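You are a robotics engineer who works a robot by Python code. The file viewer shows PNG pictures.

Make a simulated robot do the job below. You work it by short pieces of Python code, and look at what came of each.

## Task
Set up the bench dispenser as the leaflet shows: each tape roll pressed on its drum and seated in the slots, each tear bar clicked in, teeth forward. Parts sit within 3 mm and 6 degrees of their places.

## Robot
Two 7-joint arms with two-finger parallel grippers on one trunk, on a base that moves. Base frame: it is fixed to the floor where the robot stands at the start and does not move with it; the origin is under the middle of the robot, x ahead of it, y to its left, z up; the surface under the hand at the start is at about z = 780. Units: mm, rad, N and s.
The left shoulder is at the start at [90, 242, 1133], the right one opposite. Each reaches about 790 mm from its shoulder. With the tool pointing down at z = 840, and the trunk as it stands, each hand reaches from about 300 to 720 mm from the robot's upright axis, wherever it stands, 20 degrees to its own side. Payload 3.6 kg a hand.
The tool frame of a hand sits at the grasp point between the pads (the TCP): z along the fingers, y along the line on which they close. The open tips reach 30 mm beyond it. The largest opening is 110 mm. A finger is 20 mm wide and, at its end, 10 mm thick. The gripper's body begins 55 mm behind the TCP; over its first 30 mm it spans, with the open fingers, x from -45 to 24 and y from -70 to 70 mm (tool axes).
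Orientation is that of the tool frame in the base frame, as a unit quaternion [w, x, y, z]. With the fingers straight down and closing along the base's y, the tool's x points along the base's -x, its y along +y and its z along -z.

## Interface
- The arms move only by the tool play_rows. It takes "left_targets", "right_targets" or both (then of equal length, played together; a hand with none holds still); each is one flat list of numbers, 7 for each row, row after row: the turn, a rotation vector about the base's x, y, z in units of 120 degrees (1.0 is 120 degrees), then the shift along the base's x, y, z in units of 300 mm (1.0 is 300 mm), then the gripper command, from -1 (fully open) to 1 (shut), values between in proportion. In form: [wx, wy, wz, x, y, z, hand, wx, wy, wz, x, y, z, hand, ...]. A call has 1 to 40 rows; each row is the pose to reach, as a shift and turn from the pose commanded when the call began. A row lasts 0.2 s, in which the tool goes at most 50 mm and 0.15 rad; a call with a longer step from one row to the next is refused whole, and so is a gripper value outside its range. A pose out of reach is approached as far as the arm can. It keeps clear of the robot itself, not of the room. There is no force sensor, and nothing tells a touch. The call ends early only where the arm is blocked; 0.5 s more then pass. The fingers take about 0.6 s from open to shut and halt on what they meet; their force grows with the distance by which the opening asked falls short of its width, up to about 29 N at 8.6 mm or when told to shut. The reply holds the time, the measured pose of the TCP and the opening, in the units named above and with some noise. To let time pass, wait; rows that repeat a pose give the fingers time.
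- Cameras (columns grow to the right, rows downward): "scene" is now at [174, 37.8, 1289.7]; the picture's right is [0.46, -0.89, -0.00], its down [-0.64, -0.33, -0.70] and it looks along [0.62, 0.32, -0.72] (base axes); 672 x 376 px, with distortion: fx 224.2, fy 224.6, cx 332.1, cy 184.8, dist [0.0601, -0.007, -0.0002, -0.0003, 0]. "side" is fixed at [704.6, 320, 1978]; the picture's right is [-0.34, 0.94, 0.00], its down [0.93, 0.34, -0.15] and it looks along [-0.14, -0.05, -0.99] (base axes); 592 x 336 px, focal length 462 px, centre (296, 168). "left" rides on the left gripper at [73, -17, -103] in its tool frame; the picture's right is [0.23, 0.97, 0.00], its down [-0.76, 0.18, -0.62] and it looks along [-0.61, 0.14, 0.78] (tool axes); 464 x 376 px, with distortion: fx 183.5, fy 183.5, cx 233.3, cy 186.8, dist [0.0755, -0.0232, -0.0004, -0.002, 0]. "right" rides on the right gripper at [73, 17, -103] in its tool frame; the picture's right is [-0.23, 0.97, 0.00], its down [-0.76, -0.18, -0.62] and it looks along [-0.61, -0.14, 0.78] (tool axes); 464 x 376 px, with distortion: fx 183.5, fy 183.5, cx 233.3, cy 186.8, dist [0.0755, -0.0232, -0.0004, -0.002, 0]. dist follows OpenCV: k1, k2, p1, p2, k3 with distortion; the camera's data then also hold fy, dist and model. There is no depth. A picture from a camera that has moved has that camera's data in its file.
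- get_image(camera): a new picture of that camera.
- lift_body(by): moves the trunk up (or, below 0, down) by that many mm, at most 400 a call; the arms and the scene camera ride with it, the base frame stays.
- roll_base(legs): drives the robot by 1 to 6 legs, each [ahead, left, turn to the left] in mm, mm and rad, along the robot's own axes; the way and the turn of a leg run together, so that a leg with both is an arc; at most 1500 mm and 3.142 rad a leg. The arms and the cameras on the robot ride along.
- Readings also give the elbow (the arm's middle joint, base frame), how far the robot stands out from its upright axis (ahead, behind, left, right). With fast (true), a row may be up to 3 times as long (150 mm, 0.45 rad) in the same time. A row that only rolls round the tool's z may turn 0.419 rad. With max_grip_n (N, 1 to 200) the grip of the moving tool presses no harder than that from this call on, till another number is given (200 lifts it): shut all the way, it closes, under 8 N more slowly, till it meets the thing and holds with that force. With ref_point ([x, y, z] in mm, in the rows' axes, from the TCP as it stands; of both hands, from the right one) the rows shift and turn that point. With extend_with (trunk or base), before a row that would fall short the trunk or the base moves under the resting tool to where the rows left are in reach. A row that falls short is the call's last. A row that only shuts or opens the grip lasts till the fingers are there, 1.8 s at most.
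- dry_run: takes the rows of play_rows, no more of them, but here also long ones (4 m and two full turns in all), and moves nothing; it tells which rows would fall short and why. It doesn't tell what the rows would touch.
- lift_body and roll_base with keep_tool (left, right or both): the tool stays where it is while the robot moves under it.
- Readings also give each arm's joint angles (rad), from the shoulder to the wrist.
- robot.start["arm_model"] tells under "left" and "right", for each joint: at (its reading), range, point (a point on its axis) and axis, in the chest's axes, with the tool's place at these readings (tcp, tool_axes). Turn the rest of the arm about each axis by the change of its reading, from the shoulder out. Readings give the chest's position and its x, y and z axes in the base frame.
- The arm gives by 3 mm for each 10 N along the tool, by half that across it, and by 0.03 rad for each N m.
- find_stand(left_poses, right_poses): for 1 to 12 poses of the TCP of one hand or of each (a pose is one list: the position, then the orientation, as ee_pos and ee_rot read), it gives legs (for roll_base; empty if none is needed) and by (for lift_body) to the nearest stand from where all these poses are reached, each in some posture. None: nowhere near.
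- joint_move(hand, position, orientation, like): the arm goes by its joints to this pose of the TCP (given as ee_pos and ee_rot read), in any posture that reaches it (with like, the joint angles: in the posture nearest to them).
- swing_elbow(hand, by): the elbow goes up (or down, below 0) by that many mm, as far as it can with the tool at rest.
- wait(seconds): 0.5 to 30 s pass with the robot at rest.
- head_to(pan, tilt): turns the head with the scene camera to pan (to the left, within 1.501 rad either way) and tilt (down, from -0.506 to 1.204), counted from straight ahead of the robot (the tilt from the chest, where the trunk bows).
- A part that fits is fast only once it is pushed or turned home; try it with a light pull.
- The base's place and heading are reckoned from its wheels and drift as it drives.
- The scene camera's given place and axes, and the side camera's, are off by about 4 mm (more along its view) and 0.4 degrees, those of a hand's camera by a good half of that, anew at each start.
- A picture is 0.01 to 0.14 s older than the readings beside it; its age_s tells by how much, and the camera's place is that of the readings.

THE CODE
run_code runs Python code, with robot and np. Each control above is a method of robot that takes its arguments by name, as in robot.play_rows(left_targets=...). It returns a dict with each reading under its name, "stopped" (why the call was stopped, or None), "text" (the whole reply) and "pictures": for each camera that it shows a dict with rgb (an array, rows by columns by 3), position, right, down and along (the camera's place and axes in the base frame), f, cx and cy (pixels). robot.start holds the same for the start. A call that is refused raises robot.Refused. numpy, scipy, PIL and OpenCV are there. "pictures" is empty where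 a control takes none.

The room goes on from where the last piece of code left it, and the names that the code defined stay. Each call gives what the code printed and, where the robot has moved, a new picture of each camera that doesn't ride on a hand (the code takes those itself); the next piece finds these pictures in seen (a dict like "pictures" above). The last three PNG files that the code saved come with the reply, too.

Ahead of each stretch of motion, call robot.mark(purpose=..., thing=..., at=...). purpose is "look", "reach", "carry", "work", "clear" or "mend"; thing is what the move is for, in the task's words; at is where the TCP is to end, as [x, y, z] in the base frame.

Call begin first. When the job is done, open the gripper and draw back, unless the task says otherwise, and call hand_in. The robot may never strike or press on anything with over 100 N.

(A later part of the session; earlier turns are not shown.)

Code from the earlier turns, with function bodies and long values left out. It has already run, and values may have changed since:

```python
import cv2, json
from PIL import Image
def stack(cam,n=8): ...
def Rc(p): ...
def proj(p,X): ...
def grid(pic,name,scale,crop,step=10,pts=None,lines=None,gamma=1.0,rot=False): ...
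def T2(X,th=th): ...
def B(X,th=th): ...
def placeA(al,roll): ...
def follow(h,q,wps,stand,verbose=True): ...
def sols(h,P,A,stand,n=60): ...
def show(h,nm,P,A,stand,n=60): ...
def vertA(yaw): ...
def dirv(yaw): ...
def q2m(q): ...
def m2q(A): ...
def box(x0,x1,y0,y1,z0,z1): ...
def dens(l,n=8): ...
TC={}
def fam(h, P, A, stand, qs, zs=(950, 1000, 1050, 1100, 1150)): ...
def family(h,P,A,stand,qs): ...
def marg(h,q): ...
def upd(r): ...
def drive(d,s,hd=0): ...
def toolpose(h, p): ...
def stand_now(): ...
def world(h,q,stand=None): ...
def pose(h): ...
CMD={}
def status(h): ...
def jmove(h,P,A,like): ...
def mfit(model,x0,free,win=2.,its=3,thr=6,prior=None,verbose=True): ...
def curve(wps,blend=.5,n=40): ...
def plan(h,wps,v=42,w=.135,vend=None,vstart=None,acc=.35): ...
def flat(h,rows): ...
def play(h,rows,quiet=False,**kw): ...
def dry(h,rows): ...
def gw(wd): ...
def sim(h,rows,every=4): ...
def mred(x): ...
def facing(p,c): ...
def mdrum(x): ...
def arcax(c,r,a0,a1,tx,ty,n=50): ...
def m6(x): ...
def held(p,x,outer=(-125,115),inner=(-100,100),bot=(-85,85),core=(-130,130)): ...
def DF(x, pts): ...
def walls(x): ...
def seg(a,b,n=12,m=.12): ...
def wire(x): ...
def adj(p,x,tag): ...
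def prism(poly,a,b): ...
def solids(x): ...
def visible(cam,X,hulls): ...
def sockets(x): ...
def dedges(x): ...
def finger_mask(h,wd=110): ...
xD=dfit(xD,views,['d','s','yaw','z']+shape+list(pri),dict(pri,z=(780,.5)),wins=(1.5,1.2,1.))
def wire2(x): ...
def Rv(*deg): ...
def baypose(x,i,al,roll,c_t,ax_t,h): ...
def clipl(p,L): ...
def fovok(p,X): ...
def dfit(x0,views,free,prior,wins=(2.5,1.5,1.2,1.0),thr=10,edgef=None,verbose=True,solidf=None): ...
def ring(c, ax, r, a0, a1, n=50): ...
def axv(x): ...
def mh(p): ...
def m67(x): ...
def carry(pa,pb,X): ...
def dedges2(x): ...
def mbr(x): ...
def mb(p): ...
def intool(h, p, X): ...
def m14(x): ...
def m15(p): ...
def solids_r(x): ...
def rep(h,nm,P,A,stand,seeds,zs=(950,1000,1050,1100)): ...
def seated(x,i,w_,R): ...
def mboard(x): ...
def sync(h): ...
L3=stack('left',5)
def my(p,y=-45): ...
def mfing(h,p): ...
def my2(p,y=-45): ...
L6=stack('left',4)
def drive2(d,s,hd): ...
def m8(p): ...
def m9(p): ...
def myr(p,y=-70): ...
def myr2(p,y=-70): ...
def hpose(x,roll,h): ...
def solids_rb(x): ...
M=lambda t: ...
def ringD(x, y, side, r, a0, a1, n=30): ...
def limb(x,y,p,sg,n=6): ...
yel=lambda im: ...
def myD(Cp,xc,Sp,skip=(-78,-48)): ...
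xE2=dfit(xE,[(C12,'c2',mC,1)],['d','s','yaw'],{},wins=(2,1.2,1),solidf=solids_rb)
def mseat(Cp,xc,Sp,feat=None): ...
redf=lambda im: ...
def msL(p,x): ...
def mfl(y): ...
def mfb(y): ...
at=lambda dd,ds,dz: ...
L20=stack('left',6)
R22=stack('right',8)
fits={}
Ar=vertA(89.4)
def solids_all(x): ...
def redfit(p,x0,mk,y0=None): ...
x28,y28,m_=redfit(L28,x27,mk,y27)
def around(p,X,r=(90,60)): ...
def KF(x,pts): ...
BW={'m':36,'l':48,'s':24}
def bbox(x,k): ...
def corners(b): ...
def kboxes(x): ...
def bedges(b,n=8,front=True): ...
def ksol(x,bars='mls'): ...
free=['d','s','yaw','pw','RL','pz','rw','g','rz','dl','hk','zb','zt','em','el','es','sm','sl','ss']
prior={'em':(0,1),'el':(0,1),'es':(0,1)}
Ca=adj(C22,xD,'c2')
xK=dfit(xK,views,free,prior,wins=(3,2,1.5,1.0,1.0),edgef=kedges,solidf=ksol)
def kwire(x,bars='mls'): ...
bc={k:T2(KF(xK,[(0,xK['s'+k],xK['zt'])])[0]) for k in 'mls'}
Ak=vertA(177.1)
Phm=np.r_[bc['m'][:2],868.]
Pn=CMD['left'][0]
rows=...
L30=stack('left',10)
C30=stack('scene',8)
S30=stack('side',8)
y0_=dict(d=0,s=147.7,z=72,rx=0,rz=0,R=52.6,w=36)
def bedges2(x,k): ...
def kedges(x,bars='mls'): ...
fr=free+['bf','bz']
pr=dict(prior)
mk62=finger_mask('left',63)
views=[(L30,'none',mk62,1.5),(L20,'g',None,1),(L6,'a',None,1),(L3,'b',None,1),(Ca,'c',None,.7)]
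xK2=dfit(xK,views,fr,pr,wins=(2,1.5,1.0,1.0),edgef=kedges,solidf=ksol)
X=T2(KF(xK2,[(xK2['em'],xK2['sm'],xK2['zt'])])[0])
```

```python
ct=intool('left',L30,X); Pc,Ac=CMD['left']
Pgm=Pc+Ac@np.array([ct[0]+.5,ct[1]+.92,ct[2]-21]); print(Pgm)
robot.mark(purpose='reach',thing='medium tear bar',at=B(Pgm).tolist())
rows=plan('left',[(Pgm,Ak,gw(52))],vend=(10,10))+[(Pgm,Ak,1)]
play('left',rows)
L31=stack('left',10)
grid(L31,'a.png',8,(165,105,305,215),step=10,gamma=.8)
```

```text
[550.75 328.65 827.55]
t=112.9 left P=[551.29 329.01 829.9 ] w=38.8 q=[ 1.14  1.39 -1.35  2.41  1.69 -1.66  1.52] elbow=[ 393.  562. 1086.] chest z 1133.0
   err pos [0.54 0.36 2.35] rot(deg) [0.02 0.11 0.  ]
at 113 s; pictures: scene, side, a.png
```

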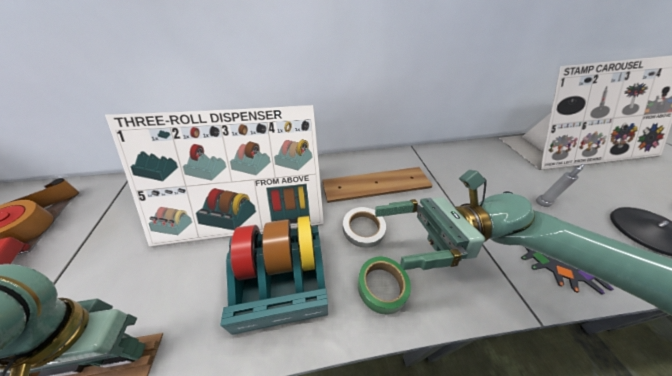

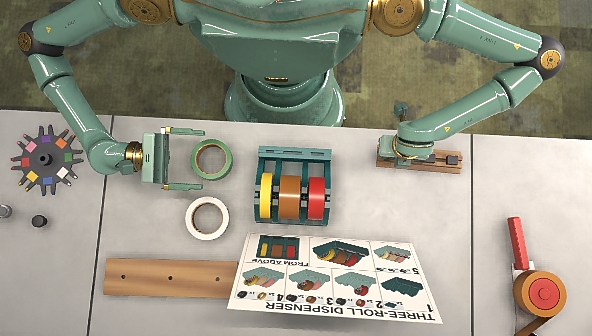

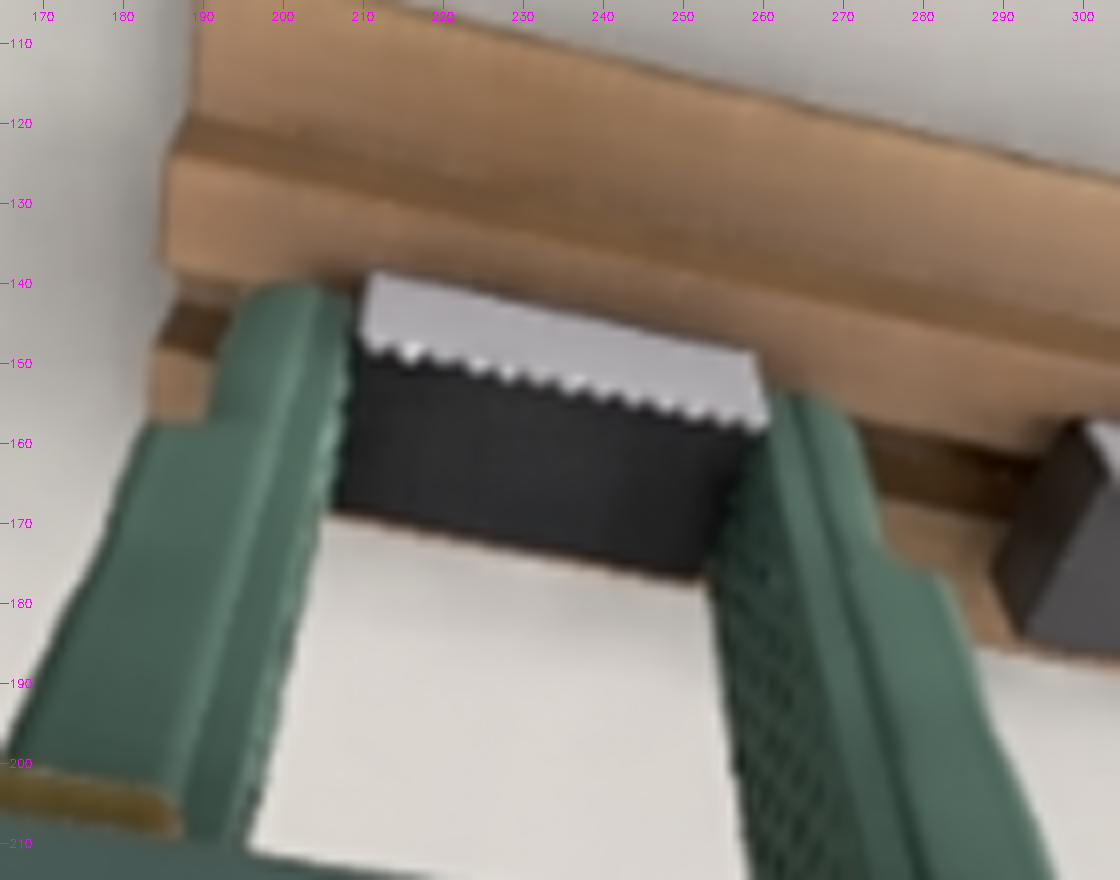

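```python
mk39=finger_mask('left',40)
xK3=dict(xK2)
for i in range(6): xK3['h'+str(i)]=0
fr3=fr+['h'+str(i) for i in range(6)]; pr3=dict(pr); pr3.update({'h'+str(i):(0,1.5 if i<3 else .3) for i in range(6)})
def kedges_n(x): return kedges(x)
views3=views+[(L31,'h',mk39,1.5)]
xK3=dfit(xK3,views3,fr3,pr3,wins=(2,1.5,1.0,1.0),edgef=kedges,solidf=ksol)
L31a=adj(L31,xK3,'h')
for nm,z_ in (('top',xK3['zt']),('rail',xK3['rz'])):
    X=T2(KF(xK3,[(0,xK3['sm'],z_)])[0]); print(nm,intool('left',L31a,X))
grid(L31a,'a.png',5,(165,85,385,235),step=10,gamma=.8,lines=kwire(xK3))
```

```text
{'d': 551.77, 's': 388.66, 'yaw': -3.05, 'pw': 30.28, 'RL': 219.65, 'pz': 0.22, 'rw': 15.33, 'g': 4.71, 'rz': 12.17, 'dl': 3.06, 'hk': 11.18, 'zb': 13.26, 'zt': 26.1, 'em': 0.15, 'el': -0.04, 'es': -0.11, 'sm': 40.07, 'sl': 120.33, 'ss': 190.2, 'a0': -2.57, 'a1': -0.15, 'a2': -1.53, 'a3': -0.02, 'a4': 0.02, 'a5': -0.05, 'b0': -0.35, 'b1': -0.84, 'b2': -0.97, 'b3': -0.1, 'b4': 0.04, 'b5': 0.01, 'c0': 4.77, 'c1': 1.61, 'c2': -4.65, 'c3': -0.04, 'c4': -0.07, 'c5': 0.06, 'bf': -11.21, 'bz': 17.32, 'g0': -0.14, 'g1': -0.22, 'g2': -0.61, 'g3': -0.07, 'g4': 0.1, 'g5': -0.14, 'h0': -1.62, 'h1': -0.66, 'h2': -0.04, 'h3': -0.09, 'h4': -0.47, 'h5': -0.19} rms 0.37 [300, 344, 312, 372, 233, 256]
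top [ 0.76 -1.   22.2 ]
rail [ 0.85 -0.97 36.12]
at 113 s; pictures: a.png
```

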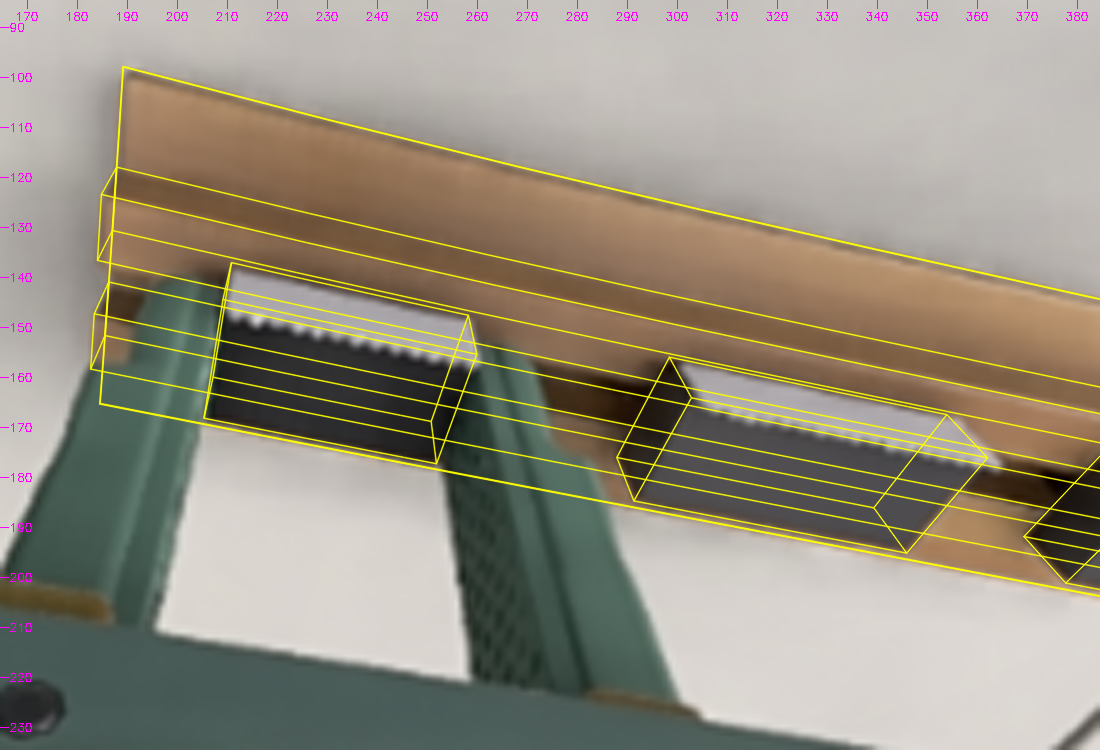

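```python
root=np.array([0.85,-0.97,36.1]); As=vertA(179.25)
def sock(x,i): return T2(DF(x,[((x['k0']+x['k1'])/2,sockets(x)[i][0],x['hb'])])[0])
SL=sock(dict(x28,d=671.6,s=-18.9,z=779.6),2); print(SL)
Pseat=SL-As@root; Phs=Pseat+[0,0,24]; print(Pseat)
Pc=CMD['left'][0]
rows=plan('left',[(Pc+[0,0,24],Ak,1,6),(Pc+[3,-30,85],Ak,1,45),(Phs+[0,55,12],As,1,30),(Phs,As,1)],vstart=(10,12))
for r_ in rows: print(r_[0].round(1))
sim('left',rows,3); dry('left',rows)
```

```text
[560.77 130.31 843.15]
[561.63 131.27 879.25]
[550.7 328.7 837.3]
[550.8 328.  851.2]
[552.  316.4 876.4]
[554.2 290.7 905.5]
[557.1 250.7 913.7]
[560.  209.6 914.6]
[561.5 170.4 911.5]
[561.6 143.9 906. ]
[561.6 131.3 903.2]
2 [552. 316. 876.] 0.0 [ 1.24  1.38 -1.3   2.48  1.88 -1.8   1.63] [ 402.  562. 1097.]
3 [554. 291. 905.] 0.03 [ 1.35  1.28 -1.29  2.48  2.06 -1.95  1.8 ] [ 433.  551. 1094.]
4 [557. 251. 914.] 0.028 [ 1.43  1.11 -1.34  2.48  2.12 -2.02  2.01] [ 479.  526. 1086.]
5 [560. 210. 915.] 0.0 [ 1.48  0.95 -1.38  2.47  2.12 -2.05  2.2 ] [ 519.  495. 1080.]
8 [562. 131. 903.] 0.0 [ 1.51  0.64 -1.47  2.36  2.08 -2.07  2.41] [ 578.  419. 1068.]
9 rows: every row is in reach
at 113 s; pictures: scene, side
```

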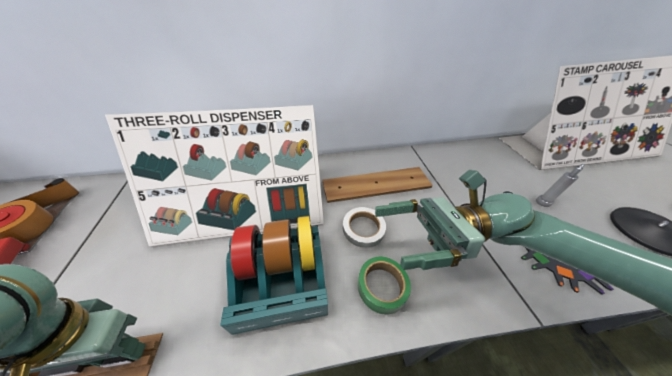

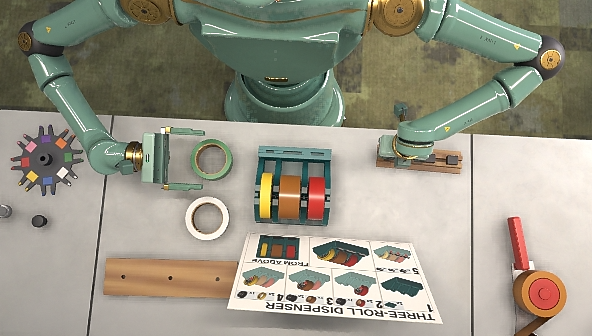

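```python
rows=plan('left',[(Pc+[0,0,24],Ak,1,6),(Pc+[22,-35,82],Ak,1,45),(Phs+[10,55,10],As,1,30),(Phs,As,1)],vstart=(10,12))
sim('left',rows,3)
robot.mark(purpose='carry',thing='medium tear bar',at=B(Pseat).tolist())
play('left',rows)
L32=stack('left',12); R32=stack('right',12); C32=stack('scene',8)
grid(L32,'a.png',4,(120,60,400,260),step=20,gamma=.8)
grid(R32,'b.png',14,(212,105,272,185),step=10,gamma=.8)
grid(C32,'c.png',8,(190,240,330,345),step=10,gamma=.8)
```

```text
2 [559. 315. 874.] 0.0 [ 1.24  1.36 -1.3   2.45  1.88 -1.81  1.63] [ 408.  560. 1093.]
5 [572. 209. 912.] 0.0 [ 1.46  0.94 -1.36  2.43  2.12 -2.07  2.17] [ 521.  493. 1076.]
8 [562. 131. 903.] 0.0 [ 1.5   0.64 -1.46  2.36  2.09 -2.08  2.42] [ 578.  419. 1066.]
t=115.2 left P=[561.96 130.49 904.6 ] w=38.8 q=[ 1.53  0.64 -1.47  2.36  2.1  -2.07  2.42] elbow=[ 579.  419. 1068.] chest z 1133.5
   err pos [ 0.33 -0.78  1.35] rot(deg) [ 0.23 -0.04  0.17]
at 115 s; pictures: scene, side, a.png, b.png, c.png
```

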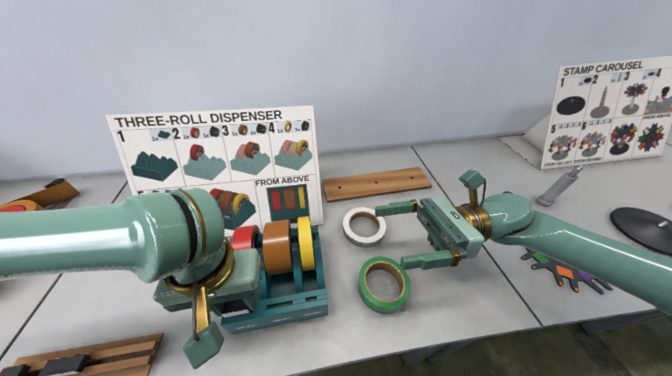

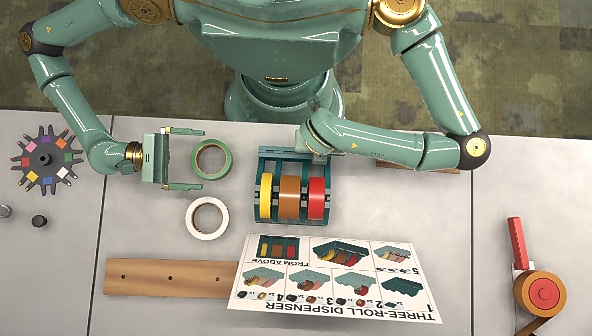

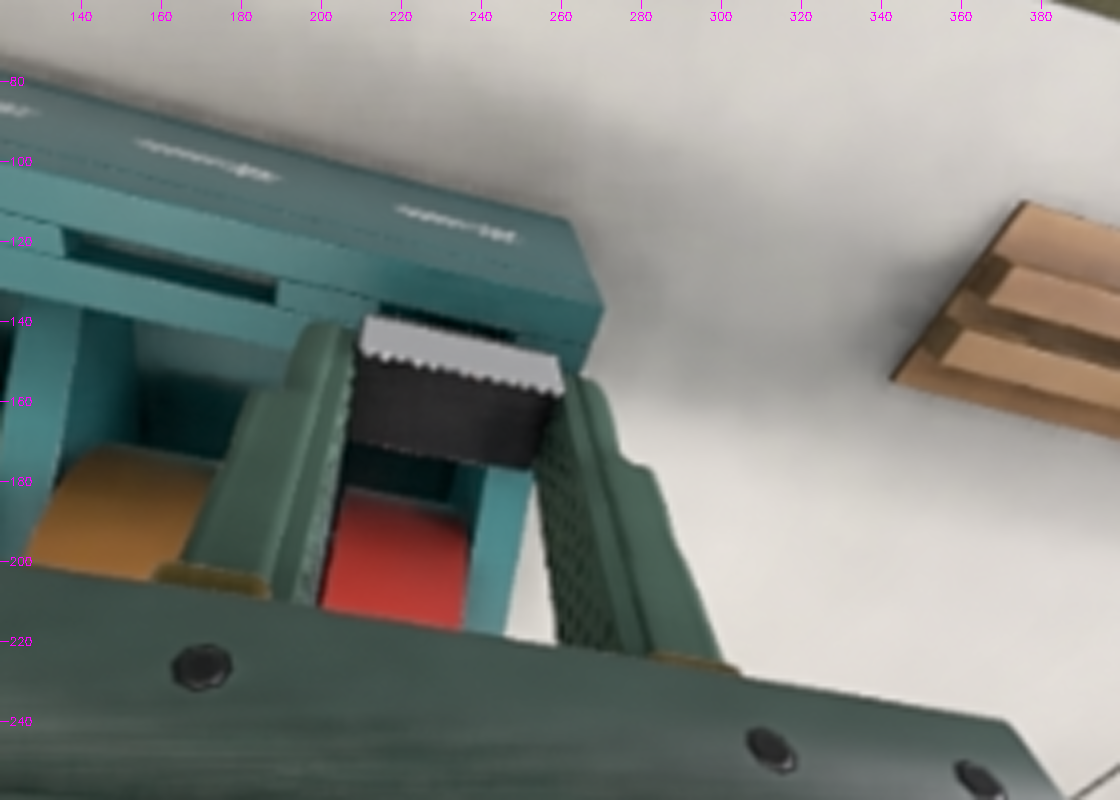

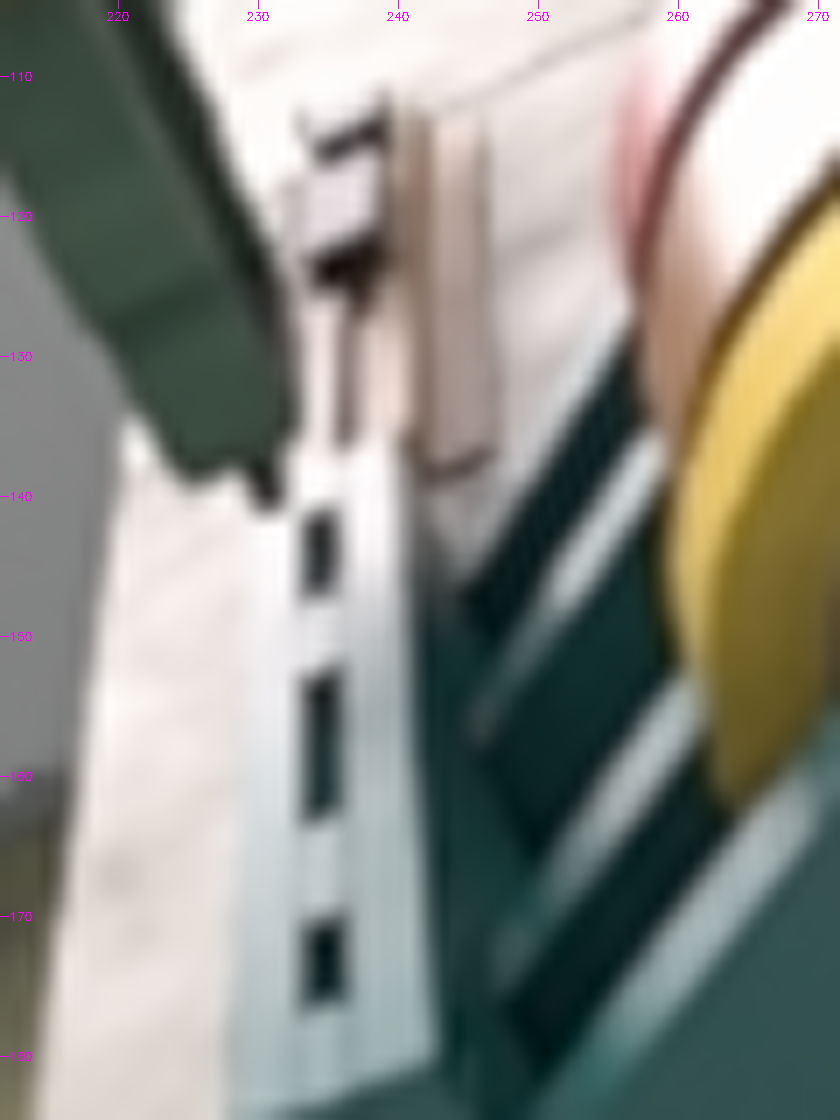

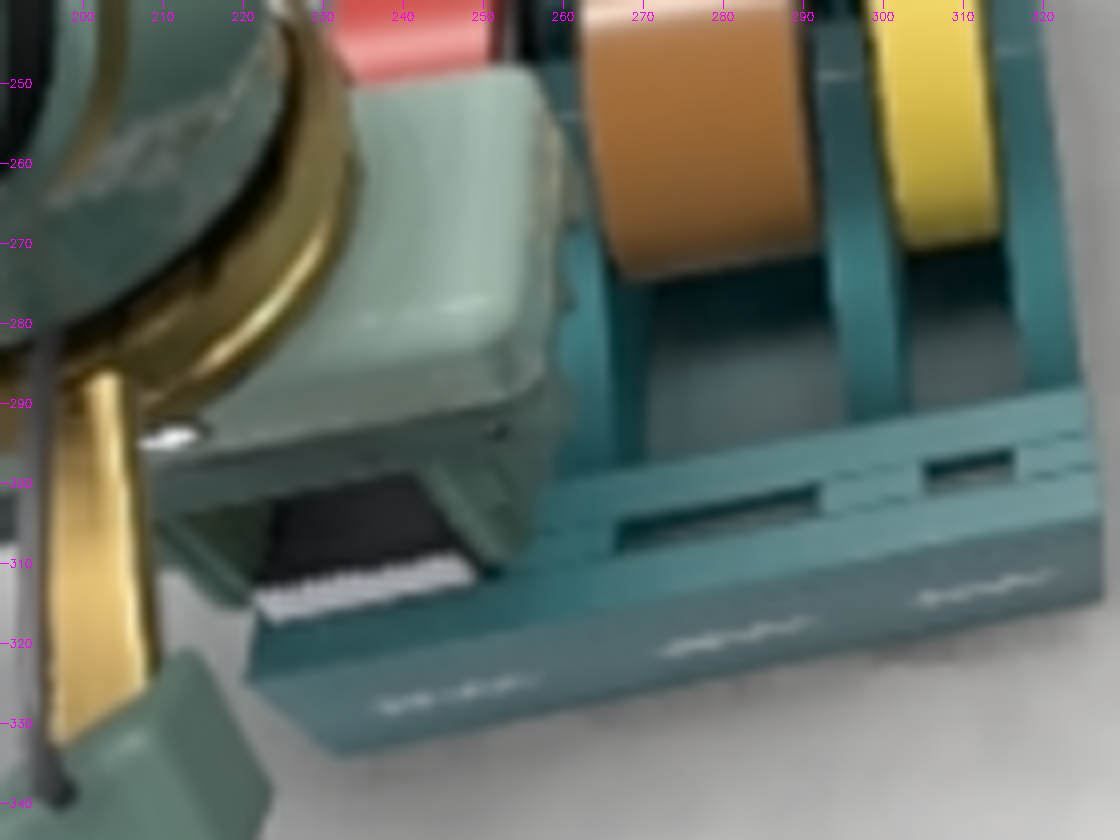

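```python
grid(L32,'a.png',2.5,(0,0,464,376),step=50,gamma=.8)
```

```text
at 115 s; pictures: a.png
```

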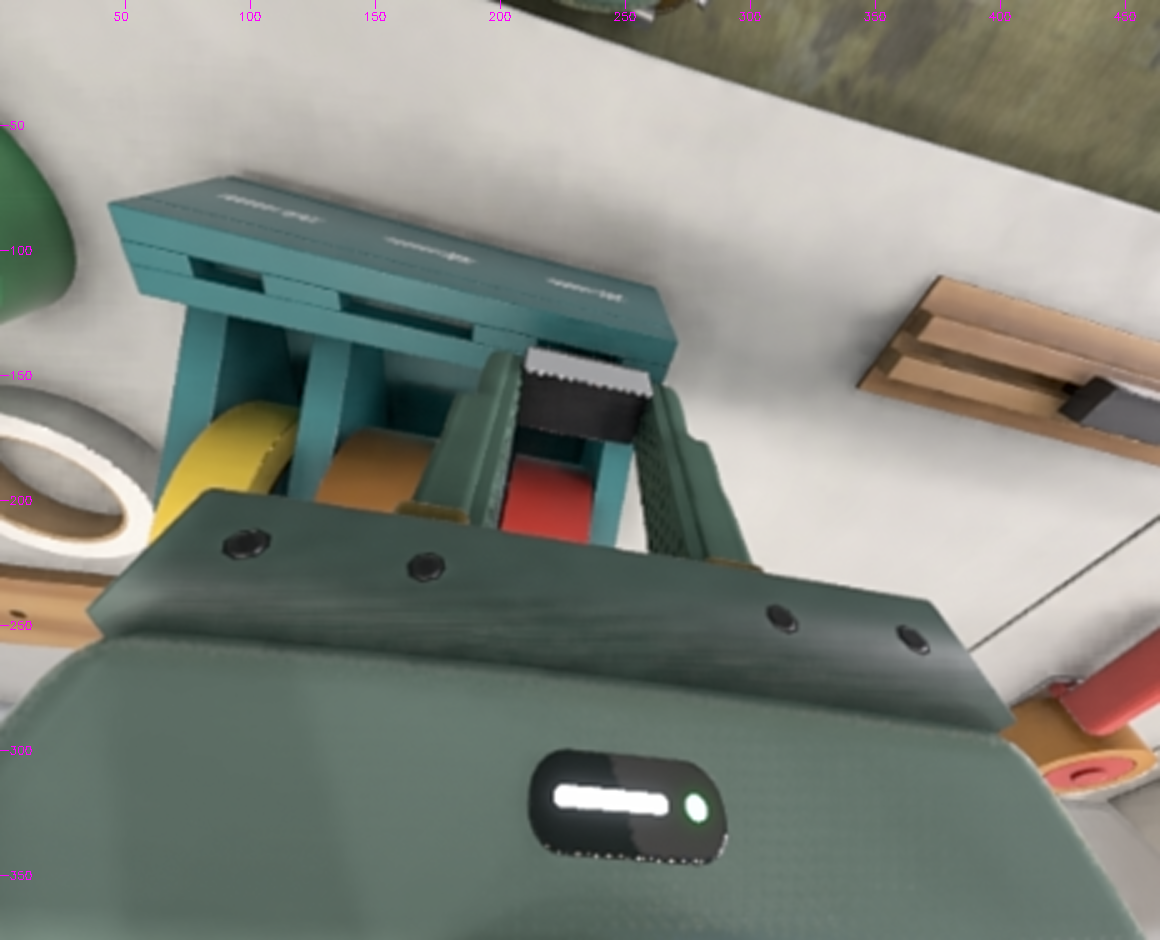

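```python
SC=[c for c,_ in sockets(xD)]; WT=walls(xD)[-1][1]; DK=-111.57; HB=63.55
def fedges(x,socks=(0,1,2)):
    f,fb=DK-x['bw'],DK+x['bw']; a,b=-x['eb'],WT+x['eb']; hb=HB
    E=[seg((f,a,hb),(f,b,hb),40,.03),seg((fb,a,hb),(fb,b,hb),40,.03)]
    for s in(a,b): E+=[seg((f,s,hb),(fb,s,hb),10),seg((f,s,0),(f,s,hb),8)]
    for i in socks:
        c=SC[i]; hw=((24,48,36)[i]+x['sl'])/2
        for d in(DK-x['kw'],DK+x['kw']): E.append(seg((d,c-hw,hb),(d,c+hw,hb),12,.15))
        for s in(c-hw,c+hw): E.append(seg((DK-x['kw'],s,hb),(DK+x['kw'],s,hb),4,.3))
    for a_,b_ in walls(x):
        for s in(a_,b_): E+=[seg((x['fb'],s,x['h1']),(-x['p'],s,x['hp']),8,.1)]
    return [DF(x,e) for e in E]
def barmask(wd,k,top=22,bot=36):
    m=finger_mask('left',wd); hl=(BW[k]+4)/2
    q=proj(TC['left'],np.vstack(box(-12,13.5,-hl-1,hl-1,top-2,bot))); m2=np.zeros_like(m); cv2.fillConvexPoly(m2,cv2.convexHull(q.astype(np.int32)),1)
    return m|cv2.dilate(m2,np.ones((3,3)))
def sockfit(p,x0,mask,socks=(0,1,2),shape=True,solidf=solids_all):
    x=dict(x0); [x.update({'t'+str(i):0}) for i in range(6)]
    fr=['d','s','z','yaw','t3','t4']+(['bw','kw','sl','eb'] if shape else [])
    return dfit(x,[(p,'t',mask,1)],fr,{'t3':(0,.3),'t4':(0,.3),'eb':(0,.3)},wins=(2.5,1.5,1.,1.),thr=8,edgef=lambda y:fedges(y,socks),solidf=solidf)
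def sock_tool(p,x,i):
    pa=adj(p,x,'t'); c=intool('left',pa,T2(DF(x,[(DK,SC[i],HB)])[0])); e=intool('left',pa,T2(DF(x,[(DK,SC[i]+100,HB)])[0]))-c; u=intool('left',pa,T2(DF(x,[(DK,SC[i],HB-100)])[0]))-c
    print('socket in tool',c.round(2),'long axis',e.round(2),'down',u.round(2)); return c,e/100,u/100
m32=barmask(40,'m')
x32=sockfit(L32,dict(x28,d=671.6,s=-18.9,z=779.6,bw=13.9,kw=3.7,eb=0),m32)
c,e,u=sock_tool(L32,x32,2)
grid(adj(L32,x32,'t'),'a.png',5,(35,60,285,200),step=20,gamma=.8,lines=fedges(x32))
```

```text
{'d': 672.64, 's': -17.88, 'z': 779.8, 'yaw': -0.69, 't3': 0.04, 't4': -0.12, 'bw': 13.77, 'kw': 3.63, 'sl': -3.16, 'eb': 0.02} rms 0.22 [173]
socket in tool [-1.63 -1.86 61.49] long axis [  0.16 100.     0.4 ] down [  0.21  -0.41 100.  ]
at 115 s; pictures: a.png
```

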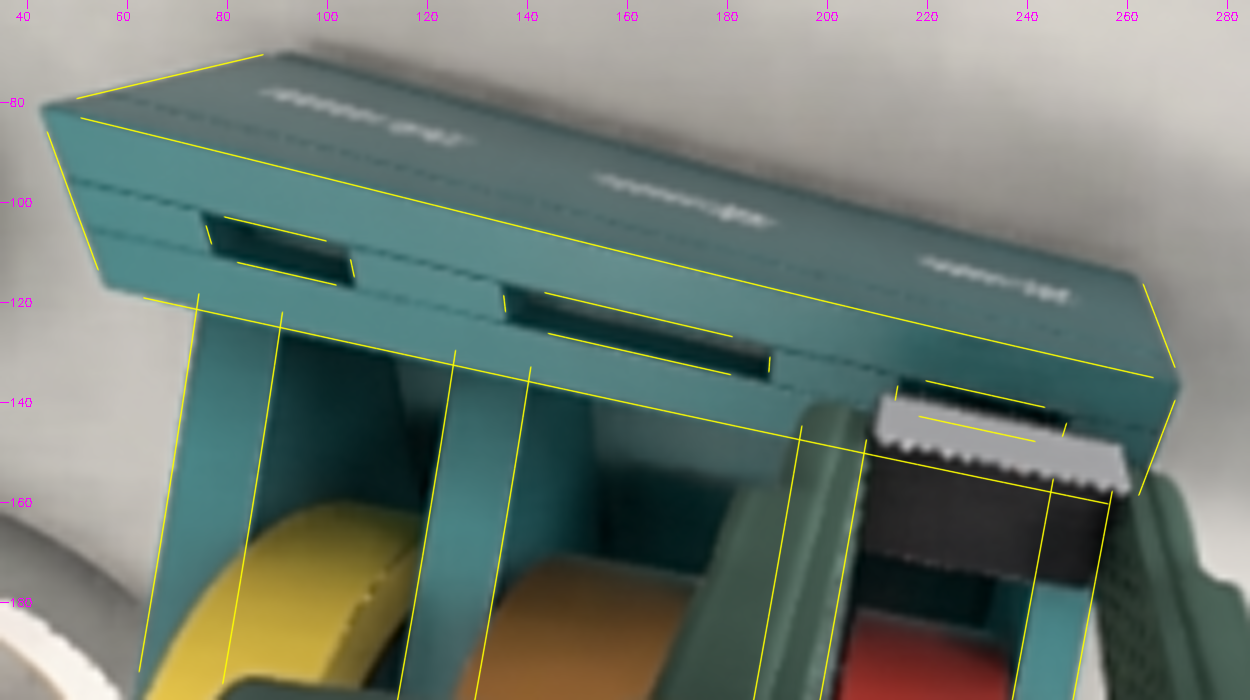

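```python
def tool2disp(p,x,pts):
    pa=adj(p,x,'t'); pts=np.atleast_2d(np.array(pts,float))
    Xb=pa['position']+((pts-TC['left']['position'])@Rc(TC['left']).T)@Rc(pa)
    o=DF(x,[(0,0,0)])[0]; M=np.array([DF(x,[v])[0]-o for v in np.eye(3)])
    return (Xb-o)@M.T
print(tool2disp(L32,x32,[root]))
mR=finger_mask('right',110); mR[100:142,200:233]=1
xR32=sockfit(R32,dict(x32,d=671,s=-18),mR,shape=False)
Ra=adj(R32,xR32,'t')
tg=[DF(xR32,tool2disp(L32,x32,l)) for l in box(root[0]-3,root[0]+3,root[1]-16,root[1]+16,root[2],root[2]+10)]
grid(Ra,'a.png',16,(215,120,255,185),step=10,gamma=.8,lines=fedges(xR32)+tg)
```

```text
[[-114.09  148.51   88.92]]
{'d': 673.6, 's': -21.54, 'z': 785.04, 'yaw': -0.89, 't3': 0.07, 't4': 0.0} rms 0.31 [226]
at 115 s; pictures: a.png
```

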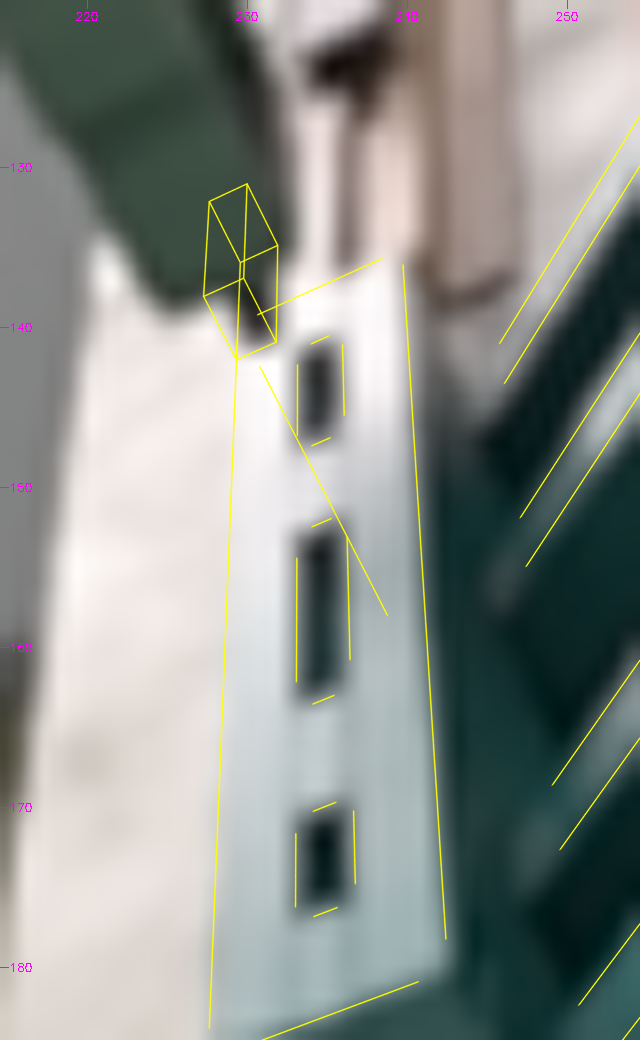

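```python
Pc=CMD['left'][0]; P1=Pc+[2.3,-.9,-12.5]
play('left',[(Pc+[1.6,-.6,-7],As,1),(P1,As,1)])
L33=stack('left',12); R33=stack('right',12)
x33=sockfit(L33,x32,m32,socks=(0,1))
c,e,u=sock_tool(L33,x33,2); print('tongue root in dispenser',tool2disp(L33,x33,[root])-[DK,SC[2],HB])
tg=[DF(xR32,tool2disp(L33,x33,l)) for l in box(root[0]-3,root[0]+3,root[1]-16,root[1]+16,root[2],root[2]+10)]
grid(adj(R33,xR32,'t'),'a.png',16,(215,120,255,185),step=10,gamma=.8,lines=fedges(xR32)+tg)
grid(adj(L33,x33,'t'),'b.png',5,(35,60,285,200),step=20,gamma=.8,lines=fedges(x33))
```

```text
t=115.9 left P=[562.84 130.94 892.2 ] w=38.8 q=[ 1.5   0.64 -1.48  2.34  2.06 -2.06  2.39] elbow=[ 573.  421. 1058.] chest z 1133.5
   err pos [-1.09  0.57  1.45] rot(deg) [0.24 0.08 0.06]
{'d': 674.94, 's': -18.72, 'z': 779.74, 'yaw': -0.66, 't3': -0.02, 't4': -0.14, 'bw': 13.8, 'kw': 3.61, 'sl': -2.95, 'eb': 0.03} rms 0.24 [166]
socket in tool [ 0.99 -2.28 49.28] long axis [  0.17 100.     0.18] down [  0.04  -0.19 100.01]
tongue root in dispenser [[ 0.14  1.26 13.16]]
at 116 s; pictures: scene, side, a.png, b.png
```

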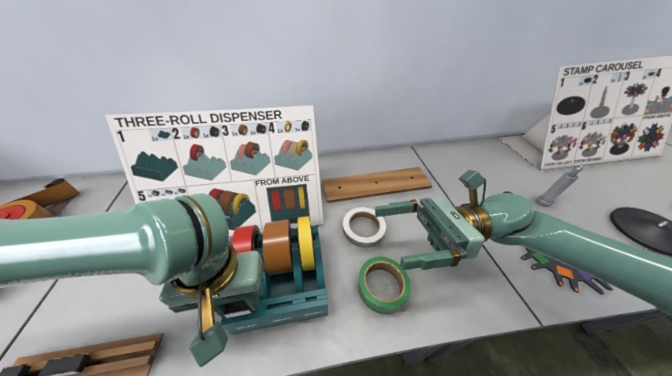

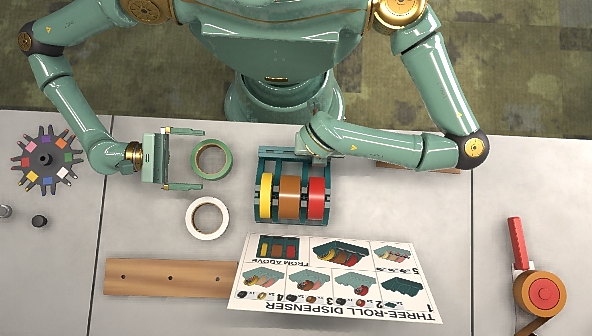

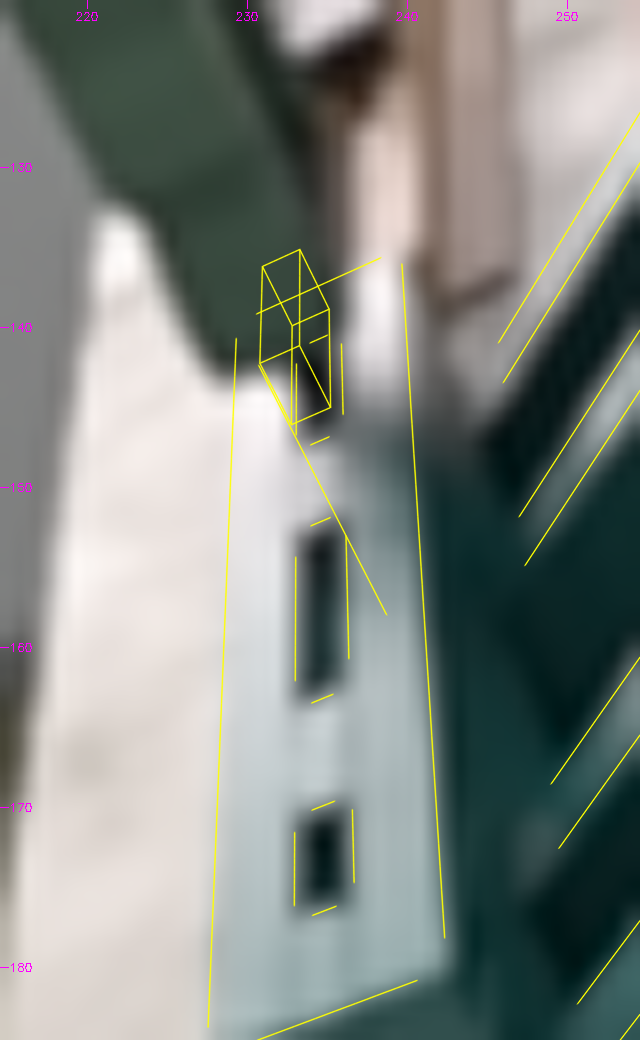

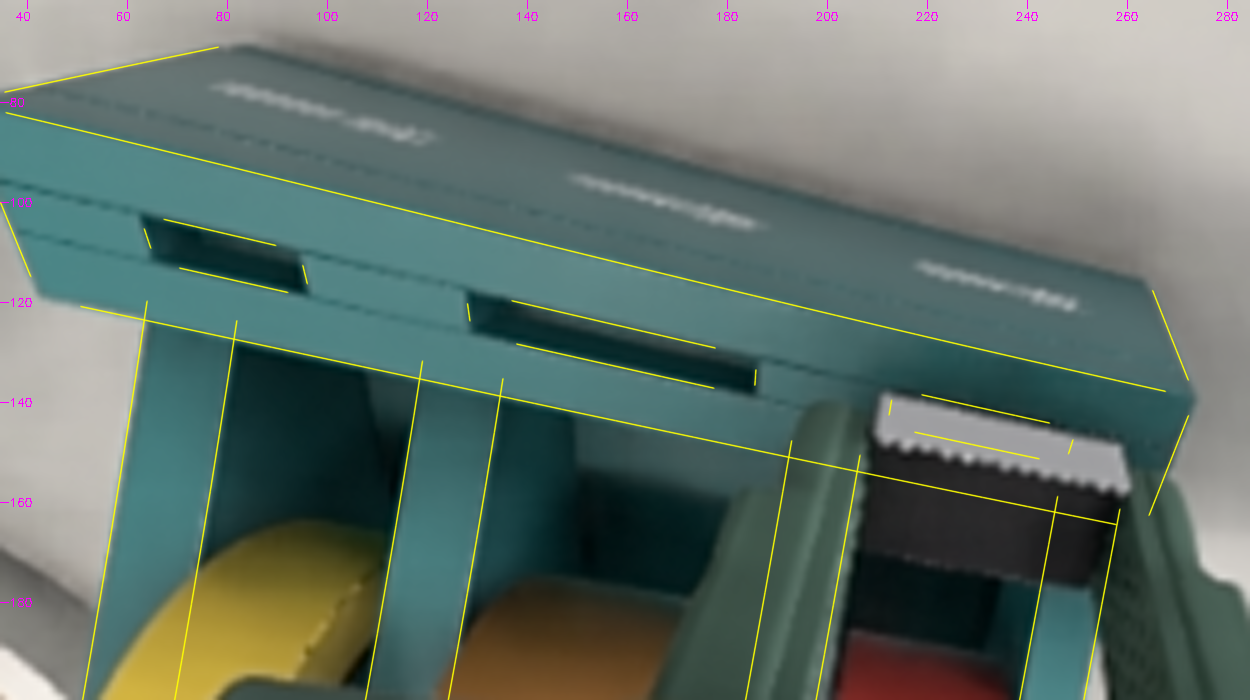

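```python
P2=P1+[-.1,-1.4,-8]
play('left',[(P1+[-.1,-1.4,-1.5],As,1),(P1+[-.1,-1.4,-4.5],As,1),(P2,As,1)])
L34=stack('left',10)
x34=sockfit(L34,x33,m32,socks=(0,1))
c,e,u=sock_tool(L34,x34,2); print('tongue root in dispenser',tool2disp(L34,x34,[root])-[DK,SC[2],HB])
grid(L34,'b.png',8,(165,105,305,215),step=10,gamma=.8)
```

```text
t=116.8 left P=[564.41 129.61 887.6 ] w=38.8 q=[ 1.49  0.64 -1.48  2.33  2.04 -2.06  2.39] elbow=[ 575.  420. 1057.] chest z 1133.9
   err pos [0.58 0.64 4.85] rot(deg) [ 0.19 -0.26  0.06]
{'d': 673.64, 's': -19.7, 'z': 779.6, 'yaw': -0.72, 't3': -0.04, 't4': -0.11, 'bw': 13.79, 'kw': 3.61, 'sl': -2.87, 'eb': 0.02} rms 0.24 [166]
socket in tool [ 1.86 -0.8  46.21] long axis [  0.19 100.     0.13] down [  0.72  -0.15 100.  ]
tongue root in dispenser [[ 0.95 -0.2  10.08]]
at 117 s; pictures: scene, side, b.png
```

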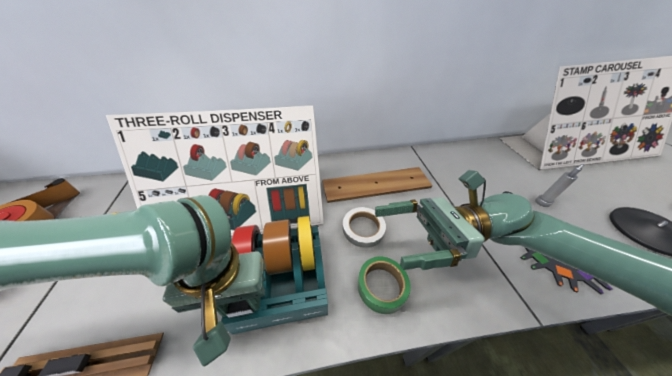

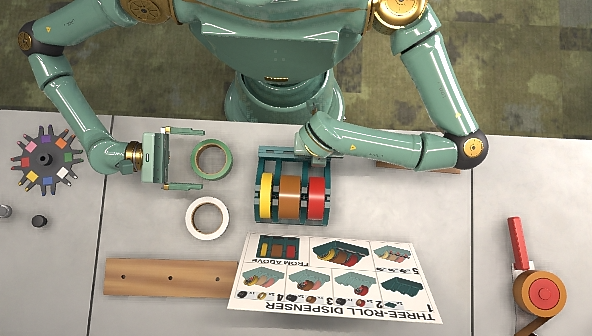

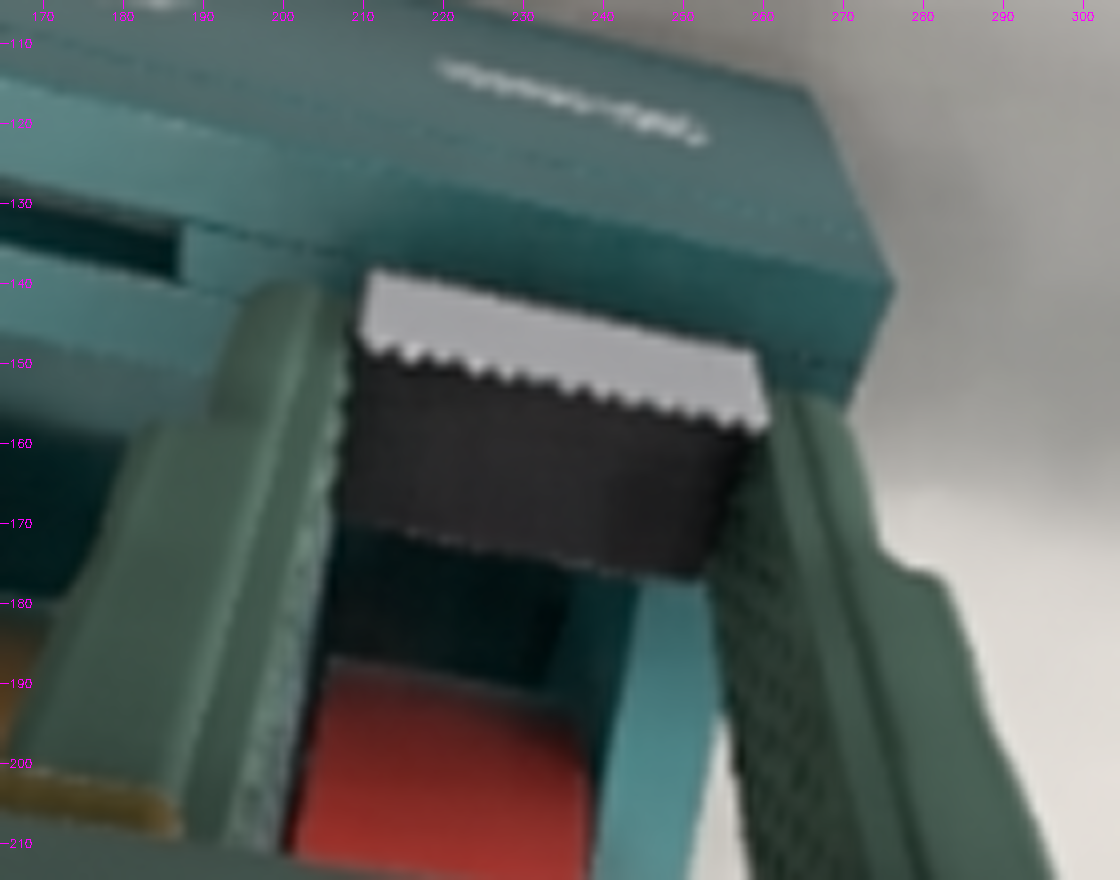

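```python
robot.mark(purpose='mend',thing='medium tear bar',at=B(P2+[-1.1,.1,0]).tolist())
P3=P2+[-1.1,.1,0]
play('left',[(P3+[0,0,3.5],As,1),(P3+[0,0,1.5],As,1),(P3,As,1)])
L35=stack('left',10)
x35=sockfit(L35,x34,m32,socks=(0,1))
c,e,u=sock_tool(L35,x35,2); print('tongue root in dispenser',tool2disp(L35,x35,[root])-[DK,SC[2],HB])
grid(L35,'b.png',8,(165,105,305,215),step=10,gamma=.8)
```

```text
t=117.7 left P=[564.41 129.61 887.7 ] w=38.8 q=[ 1.47  0.64 -1.47  2.33  2.04 -2.08  2.39] elbow=[ 575.  417. 1055.] chest z 1136.1
   err pos [1.68 0.54 4.95] rot(deg) [ 0.08 -0.24  0.06]
{'d': 673.74, 's': -19.77, 'z': 779.58, 'yaw': -0.72, 't3': -0.05, 't4': -0.13, 'bw': 13.81, 'kw': 3.59, 'sl': -2.87, 'eb': 0.03} rms 0.25 [166]
socket in tool [ 1.81 -0.79 46.21] long axis [  0.19 100.     0.16] down [  0.71  -0.18 100.  ]
tongue root in dispenser [[ 0.9  -0.23 10.1 ]]
at 118 s; pictures: scene, side, b.png
```

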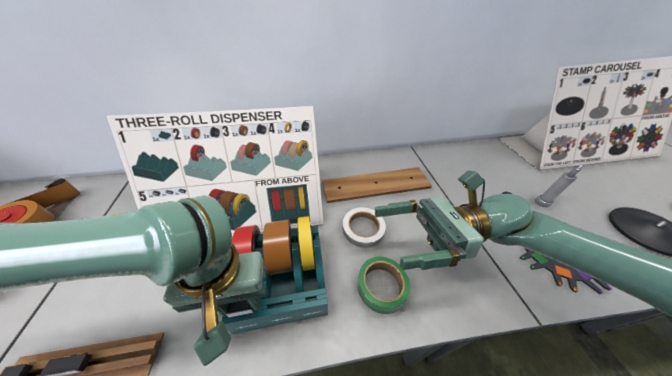

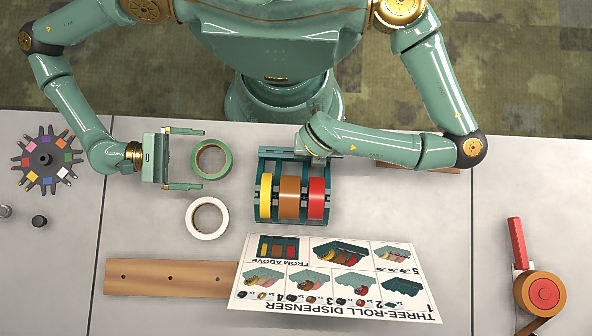

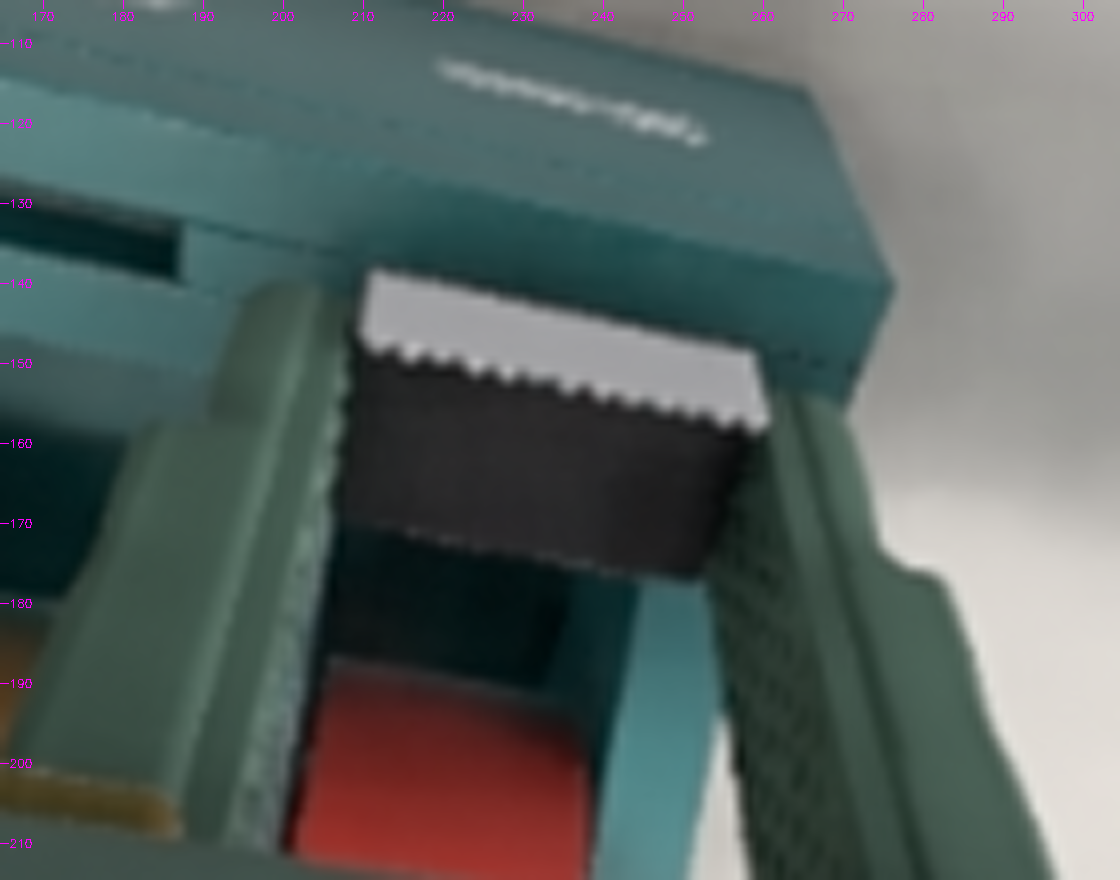

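```python
P4=P3+[-.7,0,3.4]
play('left',[(P3+[-.2,0,4.2],As,1),(P4,As,1)])
L36=stack('left',10)
x36=sockfit(L36,x35,m32,socks=(0,1))
c,e,u=sock_tool(L36,x36,2); print('tongue root in dispenser',tool2disp(L36,x36,[root])-[DK,SC[2],HB])
```

```text
t=118.4 left P=[564.1  129.29 887.8 ] w=38.8 q=[ 1.48  0.63 -1.48  2.33  2.04 -2.08  2.4 ] elbow=[ 575.  419. 1055.] chest z 1134.6
   err pos [2.07 0.22 1.65] rot(deg) [ 0.4  -0.41  0.17]
{'d': 674.12, 's': -19.81, 'z': 779.05, 'yaw': -0.68, 't3': -0.07, 't4': -0.05, 'bw': 13.8, 'kw': 3.6, 'sl': -2.94, 'eb': -0.01} rms 0.24 [164]
socket in tool [ 1.73 -0.71 46.19] long axis [  0.03 100.     0.46] down [ 1.   -0.47 99.99]
tongue root in dispenser [[ 0.79 -0.32 10.11]]
at 118 s; pictures: scene, side
```

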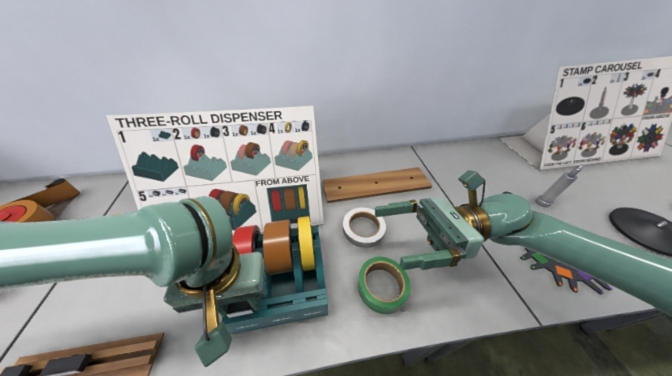

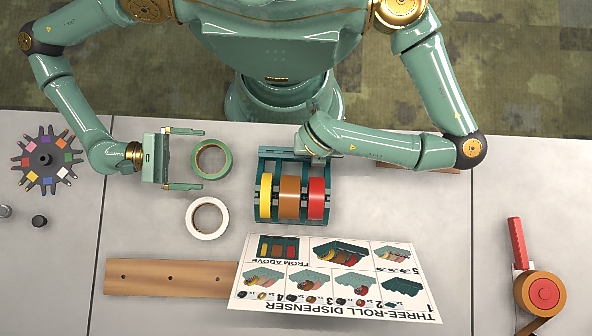

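```python
R36=stack('right',16)
tg=[DF(xR32,tool2disp(L36,x36,l)) for l in box(root[0]-3,root[0]+3,root[1]-16,root[1]+16,root[2],root[2]+10)]
a=[]
for p_ in (R22,R33,R36):
    grid(p_,'t.png',20,(224,134,244,156),step=0,gamma=1.0); a.append(np.array(Image.open('t.png')))
Image.fromarray(np.hstack(a)).save('a.png')
grid(L32,'b.png',12,(335,100,425,175),step=10,gamma=.9)
```

```text
at 118 s; pictures: t.png, a.png, b.png
```

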